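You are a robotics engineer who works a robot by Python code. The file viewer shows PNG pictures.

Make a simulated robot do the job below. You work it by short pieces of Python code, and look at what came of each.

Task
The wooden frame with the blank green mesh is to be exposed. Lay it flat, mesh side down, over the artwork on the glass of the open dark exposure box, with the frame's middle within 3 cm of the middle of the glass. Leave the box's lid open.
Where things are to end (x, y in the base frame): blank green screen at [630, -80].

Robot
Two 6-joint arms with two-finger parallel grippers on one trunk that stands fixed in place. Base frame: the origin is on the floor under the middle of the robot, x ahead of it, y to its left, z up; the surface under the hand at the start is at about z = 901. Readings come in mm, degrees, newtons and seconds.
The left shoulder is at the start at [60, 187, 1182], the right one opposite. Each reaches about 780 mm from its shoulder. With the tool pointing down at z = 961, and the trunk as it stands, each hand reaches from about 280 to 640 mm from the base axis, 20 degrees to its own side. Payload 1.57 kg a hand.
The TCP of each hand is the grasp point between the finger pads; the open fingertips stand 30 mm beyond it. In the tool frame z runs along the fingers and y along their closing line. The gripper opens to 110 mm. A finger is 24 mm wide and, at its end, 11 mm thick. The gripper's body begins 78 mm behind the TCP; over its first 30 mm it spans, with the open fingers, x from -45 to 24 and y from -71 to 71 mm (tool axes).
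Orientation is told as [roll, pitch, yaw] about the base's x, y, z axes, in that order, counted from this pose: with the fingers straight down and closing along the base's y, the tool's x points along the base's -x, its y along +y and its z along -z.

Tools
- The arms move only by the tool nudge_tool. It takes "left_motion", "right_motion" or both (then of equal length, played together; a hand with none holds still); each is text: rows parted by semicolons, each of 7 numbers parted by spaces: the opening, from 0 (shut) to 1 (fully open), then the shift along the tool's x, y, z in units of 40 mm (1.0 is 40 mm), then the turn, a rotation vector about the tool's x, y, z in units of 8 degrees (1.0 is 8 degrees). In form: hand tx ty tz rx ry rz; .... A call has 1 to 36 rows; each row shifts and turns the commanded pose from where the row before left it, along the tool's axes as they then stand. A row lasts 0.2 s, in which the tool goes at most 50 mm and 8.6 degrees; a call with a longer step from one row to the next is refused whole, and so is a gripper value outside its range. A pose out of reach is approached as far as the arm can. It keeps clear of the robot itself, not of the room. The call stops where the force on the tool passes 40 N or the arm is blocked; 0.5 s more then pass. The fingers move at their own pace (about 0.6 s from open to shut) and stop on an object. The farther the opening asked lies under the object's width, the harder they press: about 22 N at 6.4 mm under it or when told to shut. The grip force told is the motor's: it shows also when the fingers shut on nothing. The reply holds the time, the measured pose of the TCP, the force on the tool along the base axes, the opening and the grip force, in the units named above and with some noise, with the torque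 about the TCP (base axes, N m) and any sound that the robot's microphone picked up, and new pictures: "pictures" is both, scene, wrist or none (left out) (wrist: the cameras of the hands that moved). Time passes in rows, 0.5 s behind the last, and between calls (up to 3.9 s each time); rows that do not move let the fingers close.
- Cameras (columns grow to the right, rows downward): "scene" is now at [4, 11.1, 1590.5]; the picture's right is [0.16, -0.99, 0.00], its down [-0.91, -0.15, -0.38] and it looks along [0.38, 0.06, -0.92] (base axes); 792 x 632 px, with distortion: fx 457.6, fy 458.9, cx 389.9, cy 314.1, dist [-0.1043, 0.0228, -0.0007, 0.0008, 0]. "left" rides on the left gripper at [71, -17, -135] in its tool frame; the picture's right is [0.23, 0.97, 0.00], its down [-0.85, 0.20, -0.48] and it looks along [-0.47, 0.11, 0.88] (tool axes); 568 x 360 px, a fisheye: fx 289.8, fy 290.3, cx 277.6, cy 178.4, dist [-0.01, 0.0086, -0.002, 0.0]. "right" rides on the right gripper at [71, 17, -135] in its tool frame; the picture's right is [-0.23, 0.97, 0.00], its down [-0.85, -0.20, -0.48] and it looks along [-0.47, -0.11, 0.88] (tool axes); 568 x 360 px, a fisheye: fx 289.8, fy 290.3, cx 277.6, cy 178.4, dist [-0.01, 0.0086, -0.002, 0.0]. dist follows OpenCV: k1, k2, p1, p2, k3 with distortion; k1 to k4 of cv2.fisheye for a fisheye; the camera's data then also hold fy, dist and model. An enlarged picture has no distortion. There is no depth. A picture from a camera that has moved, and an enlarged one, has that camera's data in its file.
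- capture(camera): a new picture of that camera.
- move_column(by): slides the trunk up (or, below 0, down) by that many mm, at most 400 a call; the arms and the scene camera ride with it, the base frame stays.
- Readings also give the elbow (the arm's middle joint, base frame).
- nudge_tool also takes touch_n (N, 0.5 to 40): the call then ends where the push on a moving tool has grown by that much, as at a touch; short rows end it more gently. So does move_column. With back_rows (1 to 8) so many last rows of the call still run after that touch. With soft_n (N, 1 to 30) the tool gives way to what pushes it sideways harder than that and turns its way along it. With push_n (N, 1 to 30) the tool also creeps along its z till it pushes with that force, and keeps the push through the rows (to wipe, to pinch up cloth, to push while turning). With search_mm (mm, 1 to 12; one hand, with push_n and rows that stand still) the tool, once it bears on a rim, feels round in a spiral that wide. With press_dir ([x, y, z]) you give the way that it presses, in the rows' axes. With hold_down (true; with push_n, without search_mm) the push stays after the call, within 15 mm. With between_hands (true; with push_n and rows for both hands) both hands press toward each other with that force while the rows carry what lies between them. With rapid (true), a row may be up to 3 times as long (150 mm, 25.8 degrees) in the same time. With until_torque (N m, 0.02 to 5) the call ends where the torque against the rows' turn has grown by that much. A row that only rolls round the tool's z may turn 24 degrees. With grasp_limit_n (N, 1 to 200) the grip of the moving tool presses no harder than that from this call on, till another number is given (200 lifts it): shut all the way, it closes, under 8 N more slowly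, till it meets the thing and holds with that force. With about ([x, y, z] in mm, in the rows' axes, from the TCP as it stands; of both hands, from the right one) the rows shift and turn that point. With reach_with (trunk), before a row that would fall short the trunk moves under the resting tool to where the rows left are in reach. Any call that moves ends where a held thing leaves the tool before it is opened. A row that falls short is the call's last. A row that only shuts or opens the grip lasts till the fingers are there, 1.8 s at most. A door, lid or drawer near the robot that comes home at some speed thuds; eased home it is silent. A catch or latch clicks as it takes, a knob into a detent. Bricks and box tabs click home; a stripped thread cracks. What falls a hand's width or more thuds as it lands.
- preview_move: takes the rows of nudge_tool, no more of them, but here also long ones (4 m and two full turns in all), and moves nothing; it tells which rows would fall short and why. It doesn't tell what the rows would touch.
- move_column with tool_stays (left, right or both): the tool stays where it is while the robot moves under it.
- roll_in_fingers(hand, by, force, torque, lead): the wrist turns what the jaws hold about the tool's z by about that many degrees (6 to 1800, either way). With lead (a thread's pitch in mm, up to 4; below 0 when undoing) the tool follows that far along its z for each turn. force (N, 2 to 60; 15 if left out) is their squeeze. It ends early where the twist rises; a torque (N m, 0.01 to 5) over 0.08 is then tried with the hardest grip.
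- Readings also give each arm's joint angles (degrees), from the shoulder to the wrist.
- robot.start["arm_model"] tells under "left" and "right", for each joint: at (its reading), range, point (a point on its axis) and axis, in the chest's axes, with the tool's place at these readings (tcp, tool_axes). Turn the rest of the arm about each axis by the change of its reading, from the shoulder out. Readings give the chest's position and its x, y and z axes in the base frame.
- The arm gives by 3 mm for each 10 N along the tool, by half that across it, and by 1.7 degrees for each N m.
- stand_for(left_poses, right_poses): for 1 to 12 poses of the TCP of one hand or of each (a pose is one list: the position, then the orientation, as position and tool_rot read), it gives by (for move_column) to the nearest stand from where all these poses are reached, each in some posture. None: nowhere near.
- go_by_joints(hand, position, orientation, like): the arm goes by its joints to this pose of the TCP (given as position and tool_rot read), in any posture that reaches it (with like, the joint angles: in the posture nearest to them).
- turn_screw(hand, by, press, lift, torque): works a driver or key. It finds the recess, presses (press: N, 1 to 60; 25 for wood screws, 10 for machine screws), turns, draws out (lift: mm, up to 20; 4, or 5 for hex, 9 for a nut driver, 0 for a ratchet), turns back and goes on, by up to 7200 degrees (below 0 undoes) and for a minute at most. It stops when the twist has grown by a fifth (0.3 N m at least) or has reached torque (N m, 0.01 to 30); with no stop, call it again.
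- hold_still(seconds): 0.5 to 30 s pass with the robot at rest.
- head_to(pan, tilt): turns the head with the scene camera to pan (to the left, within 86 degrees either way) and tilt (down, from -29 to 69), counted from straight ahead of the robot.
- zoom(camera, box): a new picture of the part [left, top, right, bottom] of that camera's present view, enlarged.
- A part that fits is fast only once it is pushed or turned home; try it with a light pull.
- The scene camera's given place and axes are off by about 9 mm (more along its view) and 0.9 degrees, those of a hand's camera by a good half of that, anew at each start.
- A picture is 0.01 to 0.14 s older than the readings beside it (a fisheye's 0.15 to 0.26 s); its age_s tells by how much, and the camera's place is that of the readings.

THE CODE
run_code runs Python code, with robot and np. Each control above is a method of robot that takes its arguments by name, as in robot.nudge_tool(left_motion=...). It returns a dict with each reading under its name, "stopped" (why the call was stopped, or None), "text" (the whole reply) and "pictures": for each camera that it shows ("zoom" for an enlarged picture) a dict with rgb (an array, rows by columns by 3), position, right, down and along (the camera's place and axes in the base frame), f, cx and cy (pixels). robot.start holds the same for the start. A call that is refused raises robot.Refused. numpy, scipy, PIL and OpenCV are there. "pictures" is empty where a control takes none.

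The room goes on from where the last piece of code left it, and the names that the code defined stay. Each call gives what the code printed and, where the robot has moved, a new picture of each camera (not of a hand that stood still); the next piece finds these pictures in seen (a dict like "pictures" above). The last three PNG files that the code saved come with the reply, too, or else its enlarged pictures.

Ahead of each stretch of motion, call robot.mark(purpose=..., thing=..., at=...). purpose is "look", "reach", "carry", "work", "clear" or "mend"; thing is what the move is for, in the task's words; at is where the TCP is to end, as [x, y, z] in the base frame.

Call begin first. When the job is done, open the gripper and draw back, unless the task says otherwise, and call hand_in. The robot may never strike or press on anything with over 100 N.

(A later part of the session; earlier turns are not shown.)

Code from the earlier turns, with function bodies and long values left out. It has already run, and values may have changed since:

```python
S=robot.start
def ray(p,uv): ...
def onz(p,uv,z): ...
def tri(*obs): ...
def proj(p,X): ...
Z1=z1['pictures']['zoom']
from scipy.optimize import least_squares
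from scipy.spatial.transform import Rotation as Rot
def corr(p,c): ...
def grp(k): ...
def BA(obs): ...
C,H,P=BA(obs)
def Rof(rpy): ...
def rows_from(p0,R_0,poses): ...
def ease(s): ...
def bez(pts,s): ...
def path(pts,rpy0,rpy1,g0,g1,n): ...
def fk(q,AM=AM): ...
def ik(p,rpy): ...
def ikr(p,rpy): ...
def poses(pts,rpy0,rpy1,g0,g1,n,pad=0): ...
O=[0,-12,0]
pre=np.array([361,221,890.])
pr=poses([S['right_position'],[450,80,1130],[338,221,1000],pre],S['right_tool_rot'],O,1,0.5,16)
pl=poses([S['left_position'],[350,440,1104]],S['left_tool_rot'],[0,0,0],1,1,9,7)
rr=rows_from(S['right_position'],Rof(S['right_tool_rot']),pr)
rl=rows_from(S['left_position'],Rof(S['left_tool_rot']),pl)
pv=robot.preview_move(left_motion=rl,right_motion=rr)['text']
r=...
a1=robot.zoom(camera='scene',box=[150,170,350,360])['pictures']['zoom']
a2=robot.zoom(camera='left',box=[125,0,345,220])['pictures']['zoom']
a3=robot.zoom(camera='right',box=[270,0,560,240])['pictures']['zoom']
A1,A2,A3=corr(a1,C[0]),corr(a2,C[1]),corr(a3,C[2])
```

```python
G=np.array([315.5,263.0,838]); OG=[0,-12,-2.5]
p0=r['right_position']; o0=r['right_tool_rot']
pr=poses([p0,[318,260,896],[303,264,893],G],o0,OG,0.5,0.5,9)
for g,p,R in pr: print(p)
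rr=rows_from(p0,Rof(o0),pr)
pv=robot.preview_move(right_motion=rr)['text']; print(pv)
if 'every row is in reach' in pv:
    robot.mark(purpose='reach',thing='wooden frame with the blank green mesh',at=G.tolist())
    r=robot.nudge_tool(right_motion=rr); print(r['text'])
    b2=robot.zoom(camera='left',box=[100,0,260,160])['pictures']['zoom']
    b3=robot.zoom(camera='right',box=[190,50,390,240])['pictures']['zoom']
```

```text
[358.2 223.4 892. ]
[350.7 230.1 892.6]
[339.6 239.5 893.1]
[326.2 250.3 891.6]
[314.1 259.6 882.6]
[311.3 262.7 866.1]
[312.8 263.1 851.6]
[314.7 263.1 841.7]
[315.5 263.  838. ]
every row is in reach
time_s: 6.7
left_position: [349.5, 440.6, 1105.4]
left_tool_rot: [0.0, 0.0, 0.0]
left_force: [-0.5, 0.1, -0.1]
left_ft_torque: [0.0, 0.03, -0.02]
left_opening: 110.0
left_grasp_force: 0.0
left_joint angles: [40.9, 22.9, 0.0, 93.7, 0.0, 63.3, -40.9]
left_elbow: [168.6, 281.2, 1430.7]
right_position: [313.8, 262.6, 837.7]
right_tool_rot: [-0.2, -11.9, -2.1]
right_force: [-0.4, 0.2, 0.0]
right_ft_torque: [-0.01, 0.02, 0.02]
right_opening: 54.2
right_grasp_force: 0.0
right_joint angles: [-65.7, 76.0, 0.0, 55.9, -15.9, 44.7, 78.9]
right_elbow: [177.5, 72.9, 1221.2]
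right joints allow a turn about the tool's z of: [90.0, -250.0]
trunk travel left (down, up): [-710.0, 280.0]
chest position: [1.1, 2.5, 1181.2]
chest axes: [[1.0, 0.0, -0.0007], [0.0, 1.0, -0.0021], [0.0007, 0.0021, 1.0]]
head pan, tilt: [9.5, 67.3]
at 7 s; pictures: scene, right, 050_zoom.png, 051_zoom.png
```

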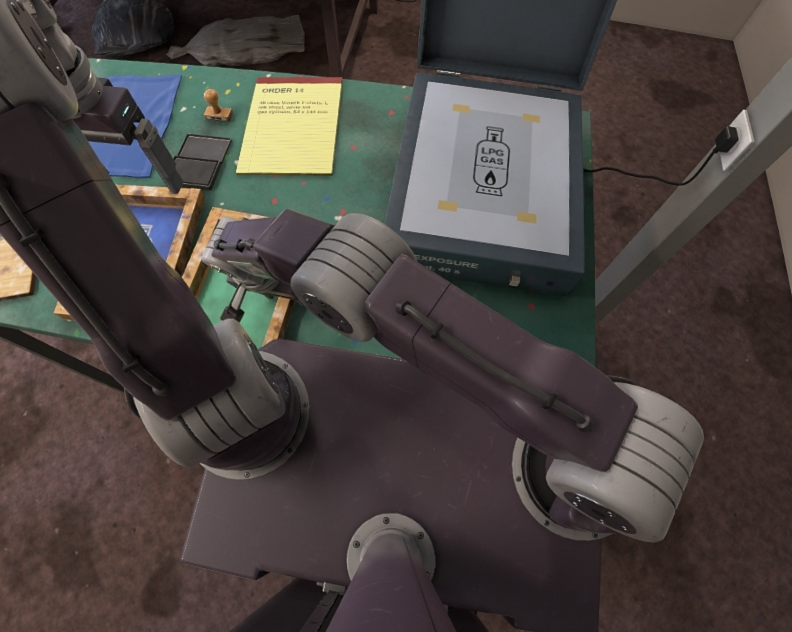

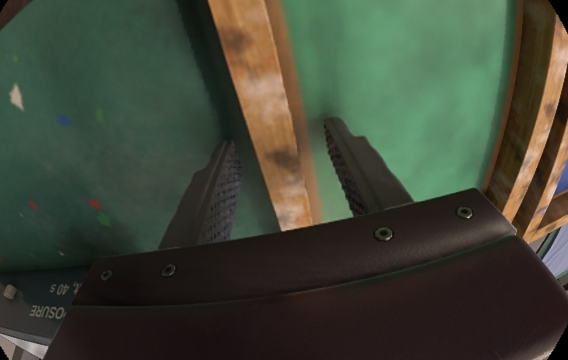

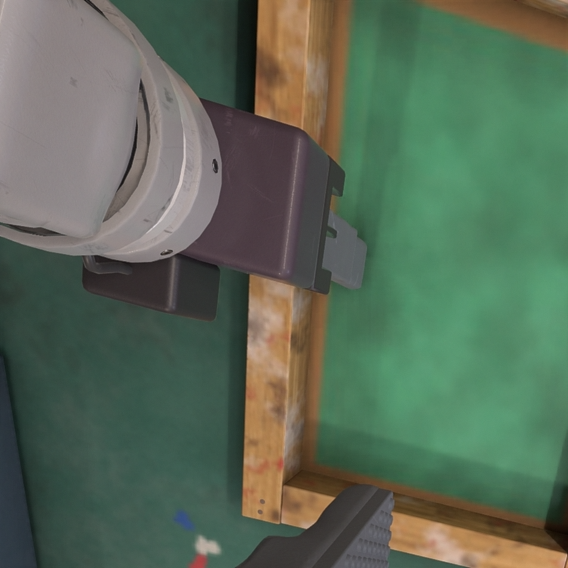

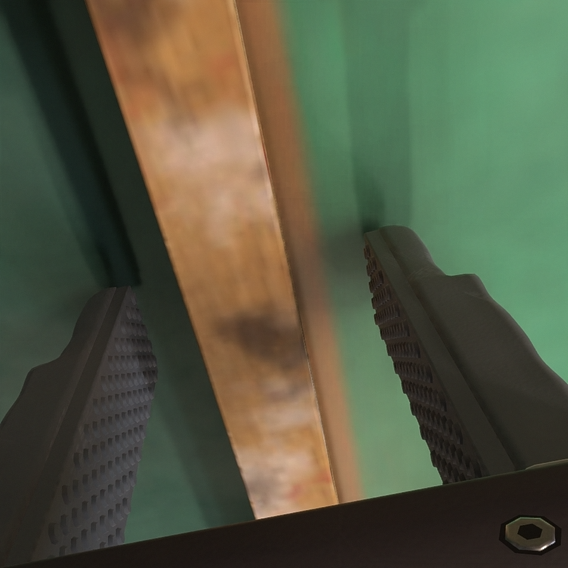

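```python
r=robot.nudge_tool(right_motion='0 0 0 0 0 0 0'); 
def show(r):
    print({k:r[k] for k in ('stopped','time_s','right_position','right_tool_rot','right_force','right_ft_torque','right_opening','right_grasp_force')}); print([l for l in r['text'].split('\n') if 'sound' in l or 'hear' in l])
show(r); rg=r
if 15<r['right_opening']<26:
    robot.mark(purpose='carry',thing='wooden frame with the blank green mesh',at=[625,-175,938])
    p0=np.array(r['right_position']); o0=r['right_tool_rot']
    pr=poses([p0,p0+[0,0,30],p0+[8,-8,60]],o0,o0,0,0,5)
    r=robot.nudge_tool(right_motion=rows_from(p0,Rof(o0),pr)); show(r)
    c2=robot.zoom(camera='left',box=[110,0,340,230])['pictures']['zoom']
```

```text
{'stopped': None, 'time_s': 7.7, 'right_position': [313.3, 263.0, 837.8], 'right_tool_rot': [-0.2, -11.8, -2.7], 'right_force': [-0.3, 0.7, 0.9], 'right_ft_torque': [0.2, 0.05, 0.13], 'right_opening': 22.7, 'right_grasp_force': 22.0}
[]
{'stopped': None, 'time_s': 9.4, 'right_position': [322.0, 253.0, 896.1], 'right_tool_rot': [-0.2, -12.0, -2.7], 'right_force': [0.8, -0.8, -4.1], 'right_ft_torque': [-0.33, 0.04, 0.0], 'right_opening': 22.7, 'right_grasp_force': 22.4}
[]
at 9 s; pictures: scene, right, 055_zoom.png
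```

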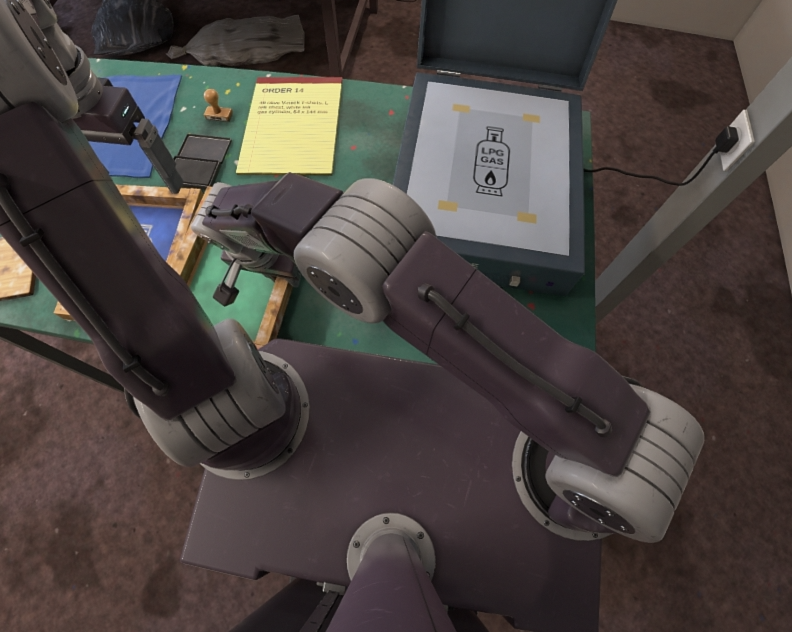

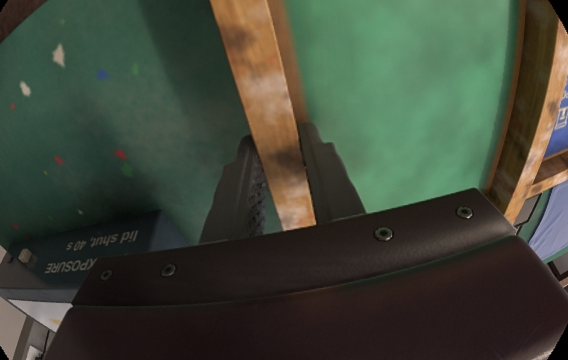

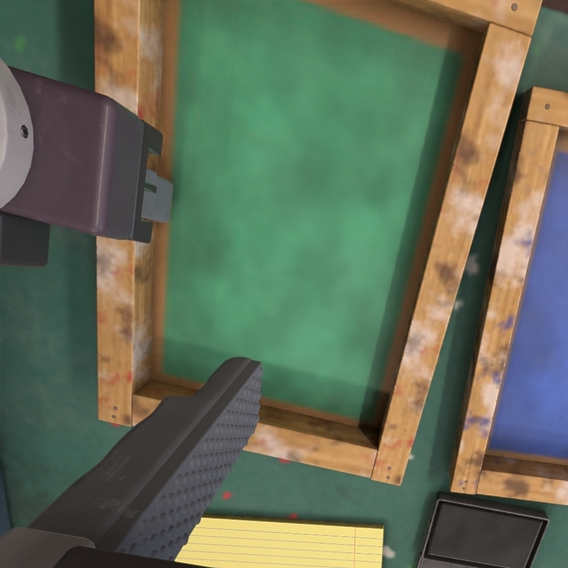

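```python
C2=corr(c2,C[1])
old={'fl':onz(A2,(391,459),832),'fr':onz(A2,(105,393),832),'nlo':onz(A2,(516,28),832),'nli':onz(A2,(476,16),832)}
new={'fl':(401,485),'fr':(99,420),'nlo':(531,37),'nli':(489,23)}
ctr=np.array([323.6,359,832])
def f(x):
    R=Rot.from_rotvec(np.radians(x[3:])).as_matrix()
    e=[proj(C2,R@(old[k]-ctr)+ctr+x[:3])-new[k] for k in old]
    gp=np.array(rg['right_position'])
    return np.r_[np.ravel(e),(R@(gp-ctr)+ctr+x[:3]-np.array(r['right_position']))/1.0]
s=least_squares(f,np.zeros(6)); print(s.x,s.cost); print('centre now',ctr+s.x[:3],'offset',ctr+s.x[:3]-r['right_position'])
d1=robot.zoom(camera='scene',box=[370,50,610,290])['pictures']['zoom']
```

```text
[ 9.6 -8.2 57.6 -0.6 -0.8 -0.1] 2.7991152778063833
centre now [333.2 350.8 889.6] offset [11.2 97.8 -6.5]
at 9 s; pictures: 057_zoom.png
```

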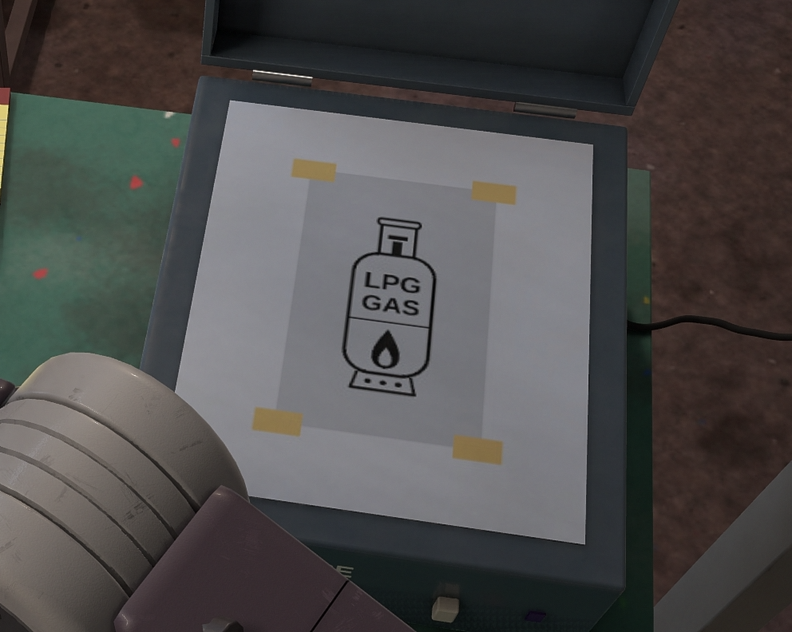

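```python
p0=np.array(r['right_position']); o0=r['right_tool_rot']
T=np.array([622.6,-176.4,958]); OT=[0.2,-11.7,-0.1]
pr=poses([p0,[335,250,1020],[450,160,1010],[600,-120,995],[622.6,-176.4,1005],T],o0,OT,0,0,22)
for g,p,R in pr: print(p)
rr=rows_from(p0,Rof(o0),pr)
pv=robot.preview_move(right_motion=rr)['text']; print(pv)
ok=all(p[2]>975 for g,p,R in pr if -120<p[1]<150)
if 'every row is in reach' in pv and ok:
    robot.mark(purpose='carry',thing='wooden frame with the blank green mesh',at=[622.6,-176.4,938])
    r=robot.nudge_tool(right_motion=rr); show(r)
    e1=robot.zoom(camera='scene',box=[370,50,610,290])['pictures']['zoom']
    e2=robot.zoom(camera='left',box=[0,100,150,290])['pictures']['zoom']
```

```text
[322.4 252.9 899.6]
[324.  252.2 909.7]
[328.1 249.7 925.1]
[336.7 243.1 943.7]
[350.8 230.4 961.6]
[369.3 211.2 975.7]
[390.5 187.3 985.7]
[413.  159.7 992.4]
[436.  129.6 996.7]
[459.2  97.7 999.3]
[ 482.    64.6 1000.6]
[ 504.2   31.1 1000.9]
[ 525.4   -2.2 1000.5]
[545.4 -34.8 999.4]
[563.8 -65.9 997.8]
[580.4 -95.  995.5]
[ 594.8 -121.3  992.4]
[ 606.9 -144.1  988. ]
[ 616.1 -162.4  981.4]
[ 621.3 -173.5  971.2]
[ 622.5 -176.3  961.5]
[ 622.6 -176.4  958. ]
every row is in reach
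{'stopped': None, 'time_s': 14.2, 'right_position': [623.2, -176.4, 959.7], 'right_tool_rot': [0.2, -11.8, -0.3], 'right_force': [0.5, 0.5, -2.8], 'right_ft_torque': [-0.36, 0.03, -0.03], 'right_opening': 22.7, 'right_grasp_force': 21.7}
[]
at 14 s; pictures: scene, right, 060_zoom.png, 061_zoom.png
```

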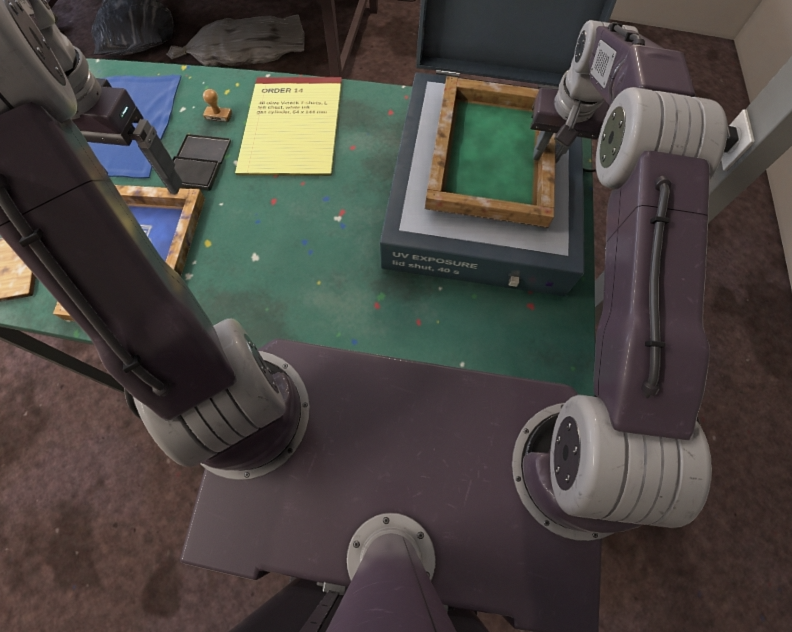

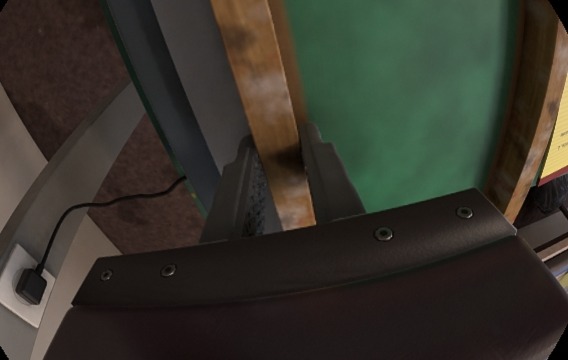

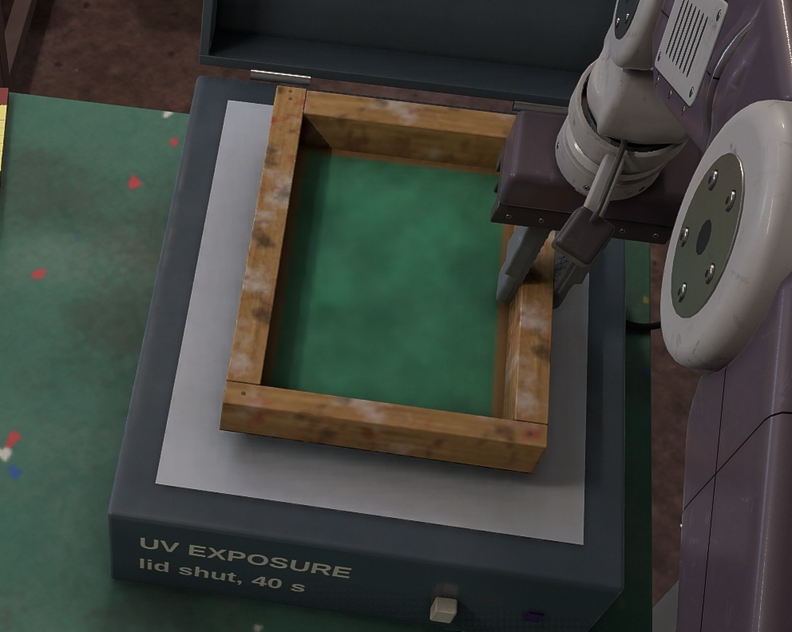

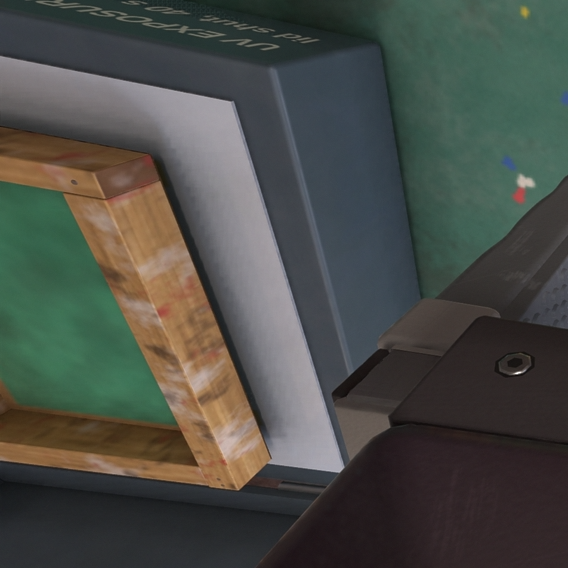

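```python
E1=corr(e1,C[0]);E2=corr(e2,C[1]);D1=corr(d1,C[0])
g=[onz(E1,(156,483),901),onz(E1,(583,544),901),onz(D1,(593,144),901),onz(E1,(228,100),901)]
print('glass',g,np.mean(g,0))
zt=r['right_position'][2]-6.5
fr=[onz(E1,(224,401),zt),onz(E1,(546,446),zt),onz(E1,(277,85),zt)]
print('frame',fr,(fr[1]+fr[2])/2)
print('near left top',tri((E1,(224,401)),(E2,(95,173))),'far left top',tri((E1,(277,85)),(E2,(239,491))))
print('glass nl',tri((E1,(156,483)),(E2,(232,101))),'glass fl',tri((E1,(228,100)),(E2,(343,472))))
```

```text
glass [array([439.9,  71.4, 901. ]), array([ 439.9, -225.7,  901. ]), array([ 814.2, -225.4,  901. ]), array([813.8,  71. , 901. ])] [627.  -77.2 901. ]
frame [array([477.8,  32.1, 953.2]), array([ 477.3, -182. ,  953.2]), array([774.1,  31.7, 953.2])] [625.7 -75.2 953.2]
near left top (array([480.4,  32.2, 950.7]), [0.5, 0.5]) far left top (array([779.2,  32.2, 951.3]), [1.8, 1.8])
glass nl (array([441.1,  71.5, 899.6]), [0.3, 0.3]) glass fl (array([815.7,  71.3, 900.8]), [1.1, 1.1])
at 14 s; pictures: none, as the robot has not moved
```

```python
p0=np.array(r['right_position']); o0=r['right_tool_rot']; R=Rof(o0)
st=[[0.5,-0.8,-5],[1,-1.6,-10],[1.5,-2.4,-14.5],[1.5,-2.4,-17.5],[1.5,-2.4,-19.5],[1.5,-2.4,-21],[1.5,-2.4,-22],[1.5,-2.4,-23],[1.5,-2.4,-24]]
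robot.mark(purpose='carry',thing='wooden frame with the blank green mesh',at=[624.7,-178.8,938])
r=robot.nudge_tool(right_motion=rows_from(p0,R,[(0,p0+d,R) for d in st]),touch_n=5); show(r); print(r['text'][:300])
```

```text
{'stopped': "stopped in row 9 (right hand): the force on the tool changed by as much as was asked; the commanded pose now lies on the row's line, as far along as the tool got", 'time_s': 16.4, 'right_position': [627.0, -176.8, 939.5], 'right_tool_rot': [0.3, -11.9, -0.3], 'right_force': [-0.3, -0.2, -3.6], 'right_ft_torque': [-0.35, 0.01, 0.0], 'right_opening': 22.7, 'right_grasp_force': 21.9}
[]
time_s: 16.4
left_position: [350.1, 440.2, 1105.3]
left_tool_rot: [0.0, 0.1, 0.0]
left_force: [0.1, 0.8, 0.7]
left_ft_torque: [-0.03, -0.01, -0.02]
left_opening: 110.0
left_grasp_force: 0.2
left_joint angles: [41.2, 23.0, 0.0, 93.7, 0.0, 63.3, -41.2]
left_elbow: [164.9, 282.3, 1431.6]
right_position
at 16 s; pictures: scene, right
```

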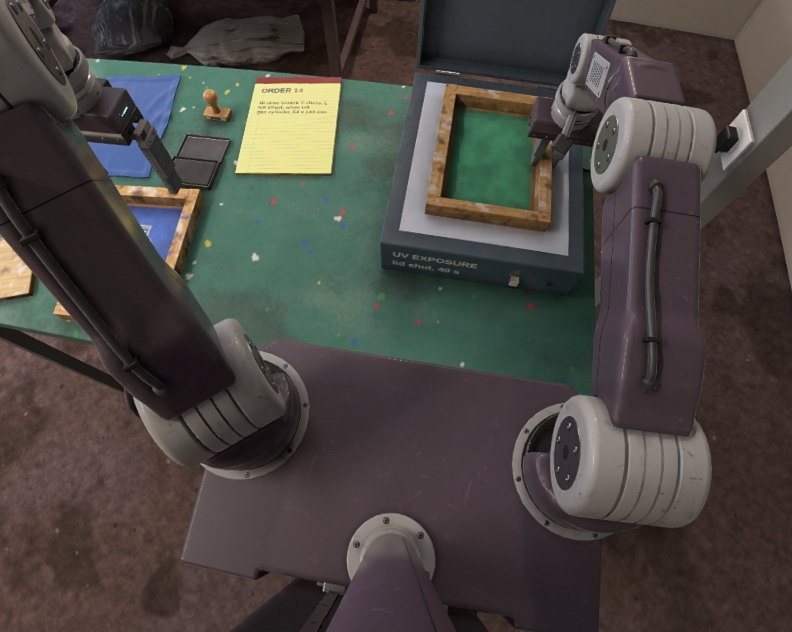

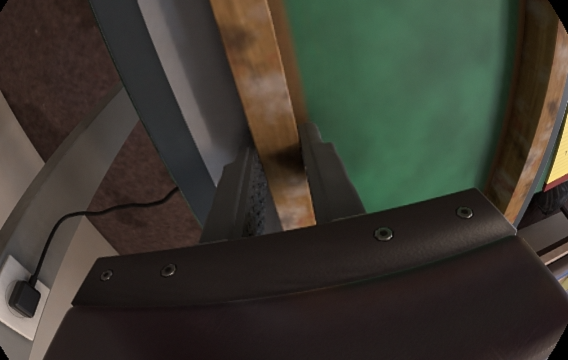

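```python
p0=np.array(r['right_position']); o0=r['right_tool_rot']; R=Rof(o0)
r=robot.nudge_tool(right_motion=rows_from(p0,R,[(0,p0+[0,0,-1.2],R),(0,p0+[0,0,-2.2],R)])); show(r)
if r['right_force'][2]>-2 or r['right_ft_torque'][0]>-0.15:
    p0=np.array(r['right_position']); o0=r['right_tool_rot']; R=Rof(o0)
    end=np.array([520,-205,1100.])
    robot.mark(purpose='clear',thing='wooden frame with the blank green mesh',at=end.tolist())
    pr=[(0.5,p0,R)]*2+poses([p0,p0+[-10,0,90],p0+[-35,0,135],end],o0,[0,0,0],0.5,0.5,9)
    pr=[(1.0 if p[2]>1010 else g,p,Rr) for g,p,Rr in pr]
    r=robot.nudge_tool(right_motion=rows_from(p0,R,pr)); show(r)
    f1=robot.zoom(camera='scene',box=[370,50,610,290])['pictures']['zoom']
    f2=robot.zoom(camera='left',box=[0,100,150,290])['pictures']['zoom']
```

```text
{'stopped': None, 'time_s': 17.0, 'right_position': [626.5, -176.8, 939.5], 'right_tool_rot': [0.3, -11.9, -0.3], 'right_force': [1.8, 0.1, 1.2], 'right_ft_torque': [-0.39, 0.07, 0.01], 'right_opening': 22.7, 'right_grasp_force': 21.8}
[]
{'stopped': None, 'time_s': 20.3, 'right_position': [518.4, -206.1, 1097.0], 'right_tool_rot': [0.1, -0.2, 0.3], 'right_force': [0.3, 0.2, -0.2], 'right_ft_torque': [0.05, -0.01, -0.01], 'right_opening': 110.0, 'right_grasp_force': 0.0}
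[]
at 20 s; pictures: scene, right, 067_zoom.png, 068_zoom.png
```

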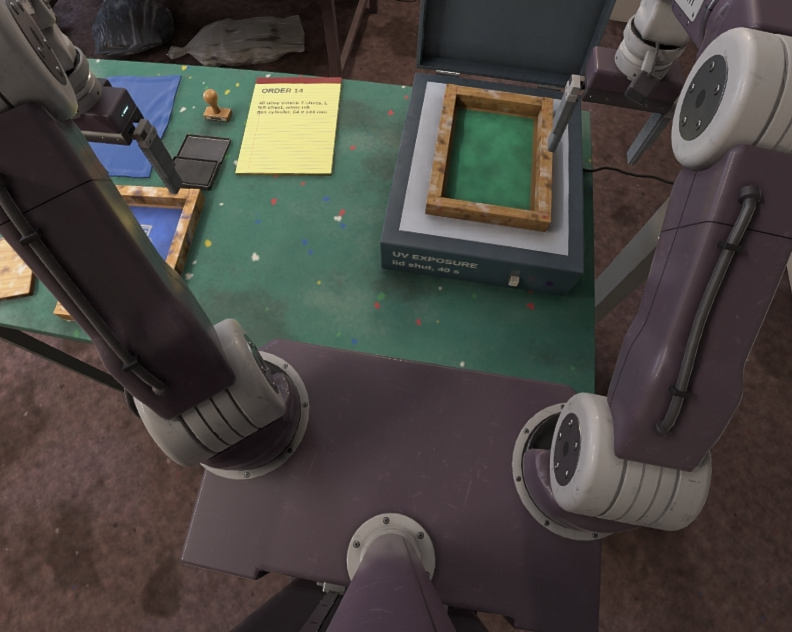

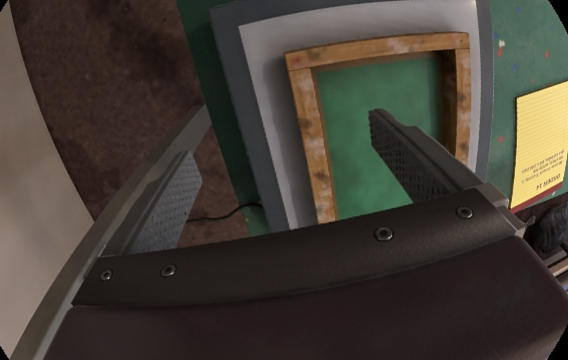

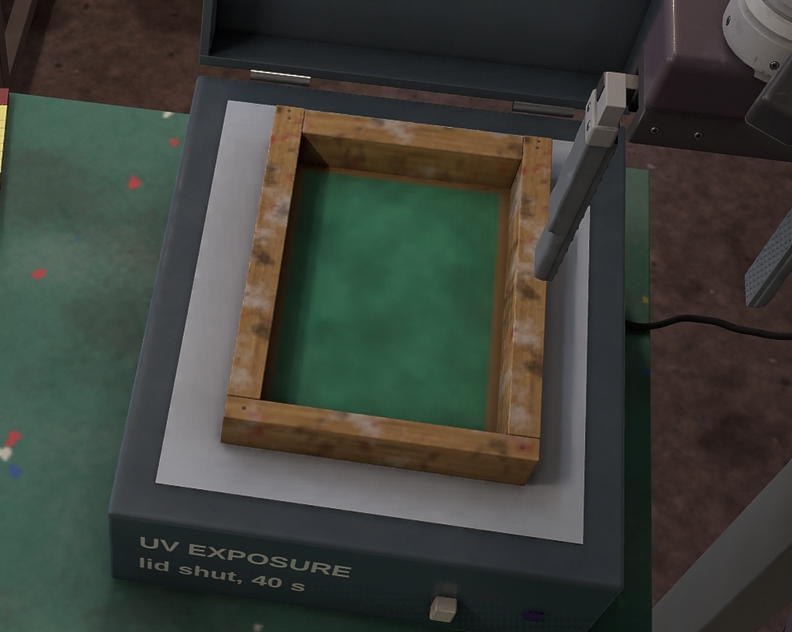

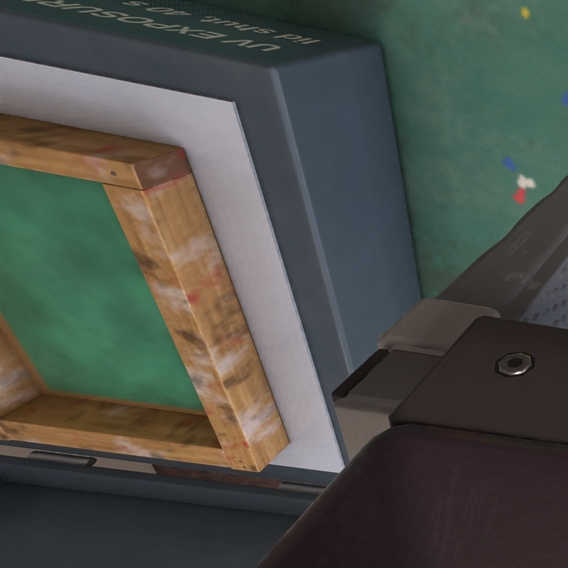

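```python
F1=corr(f1,C[0]);F2=corr(f2,C[1])
fr=[onz(F1,uv,932) for uv in [(224,416),(538,460),(552,138),(277,105)]]
print(fr,np.mean(fr,0),'glass',np.mean(g,0))
print(tri((F1,(224,416)),(F2,(134,164))),tri((F1,(277,105)),(F2,(259,472))),tri((F1,(221,441)),(F2,(184,148))))
```

```text
[array([480.7,  31.1, 932. ]), array([ 480.3, -183.6,  932. ]), array([ 778.3, -184.6,  932. ]), array([778.2,  29.8, 932. ])] [629.4 -76.8 932. ] glass [627.  -77.2 901. ]
(array([482.6,  31.2, 930.3]), [0.5, 0.5]) (array([781.5,  30.2, 931.4]), [1.7, 1.7]) (array([482.5,  31.1, 900.5]), [0.5, 0.5])
at 20 s; pictures: none, as the robot has not moved
```

Request:
hand_in()

```text
Handed in.
```

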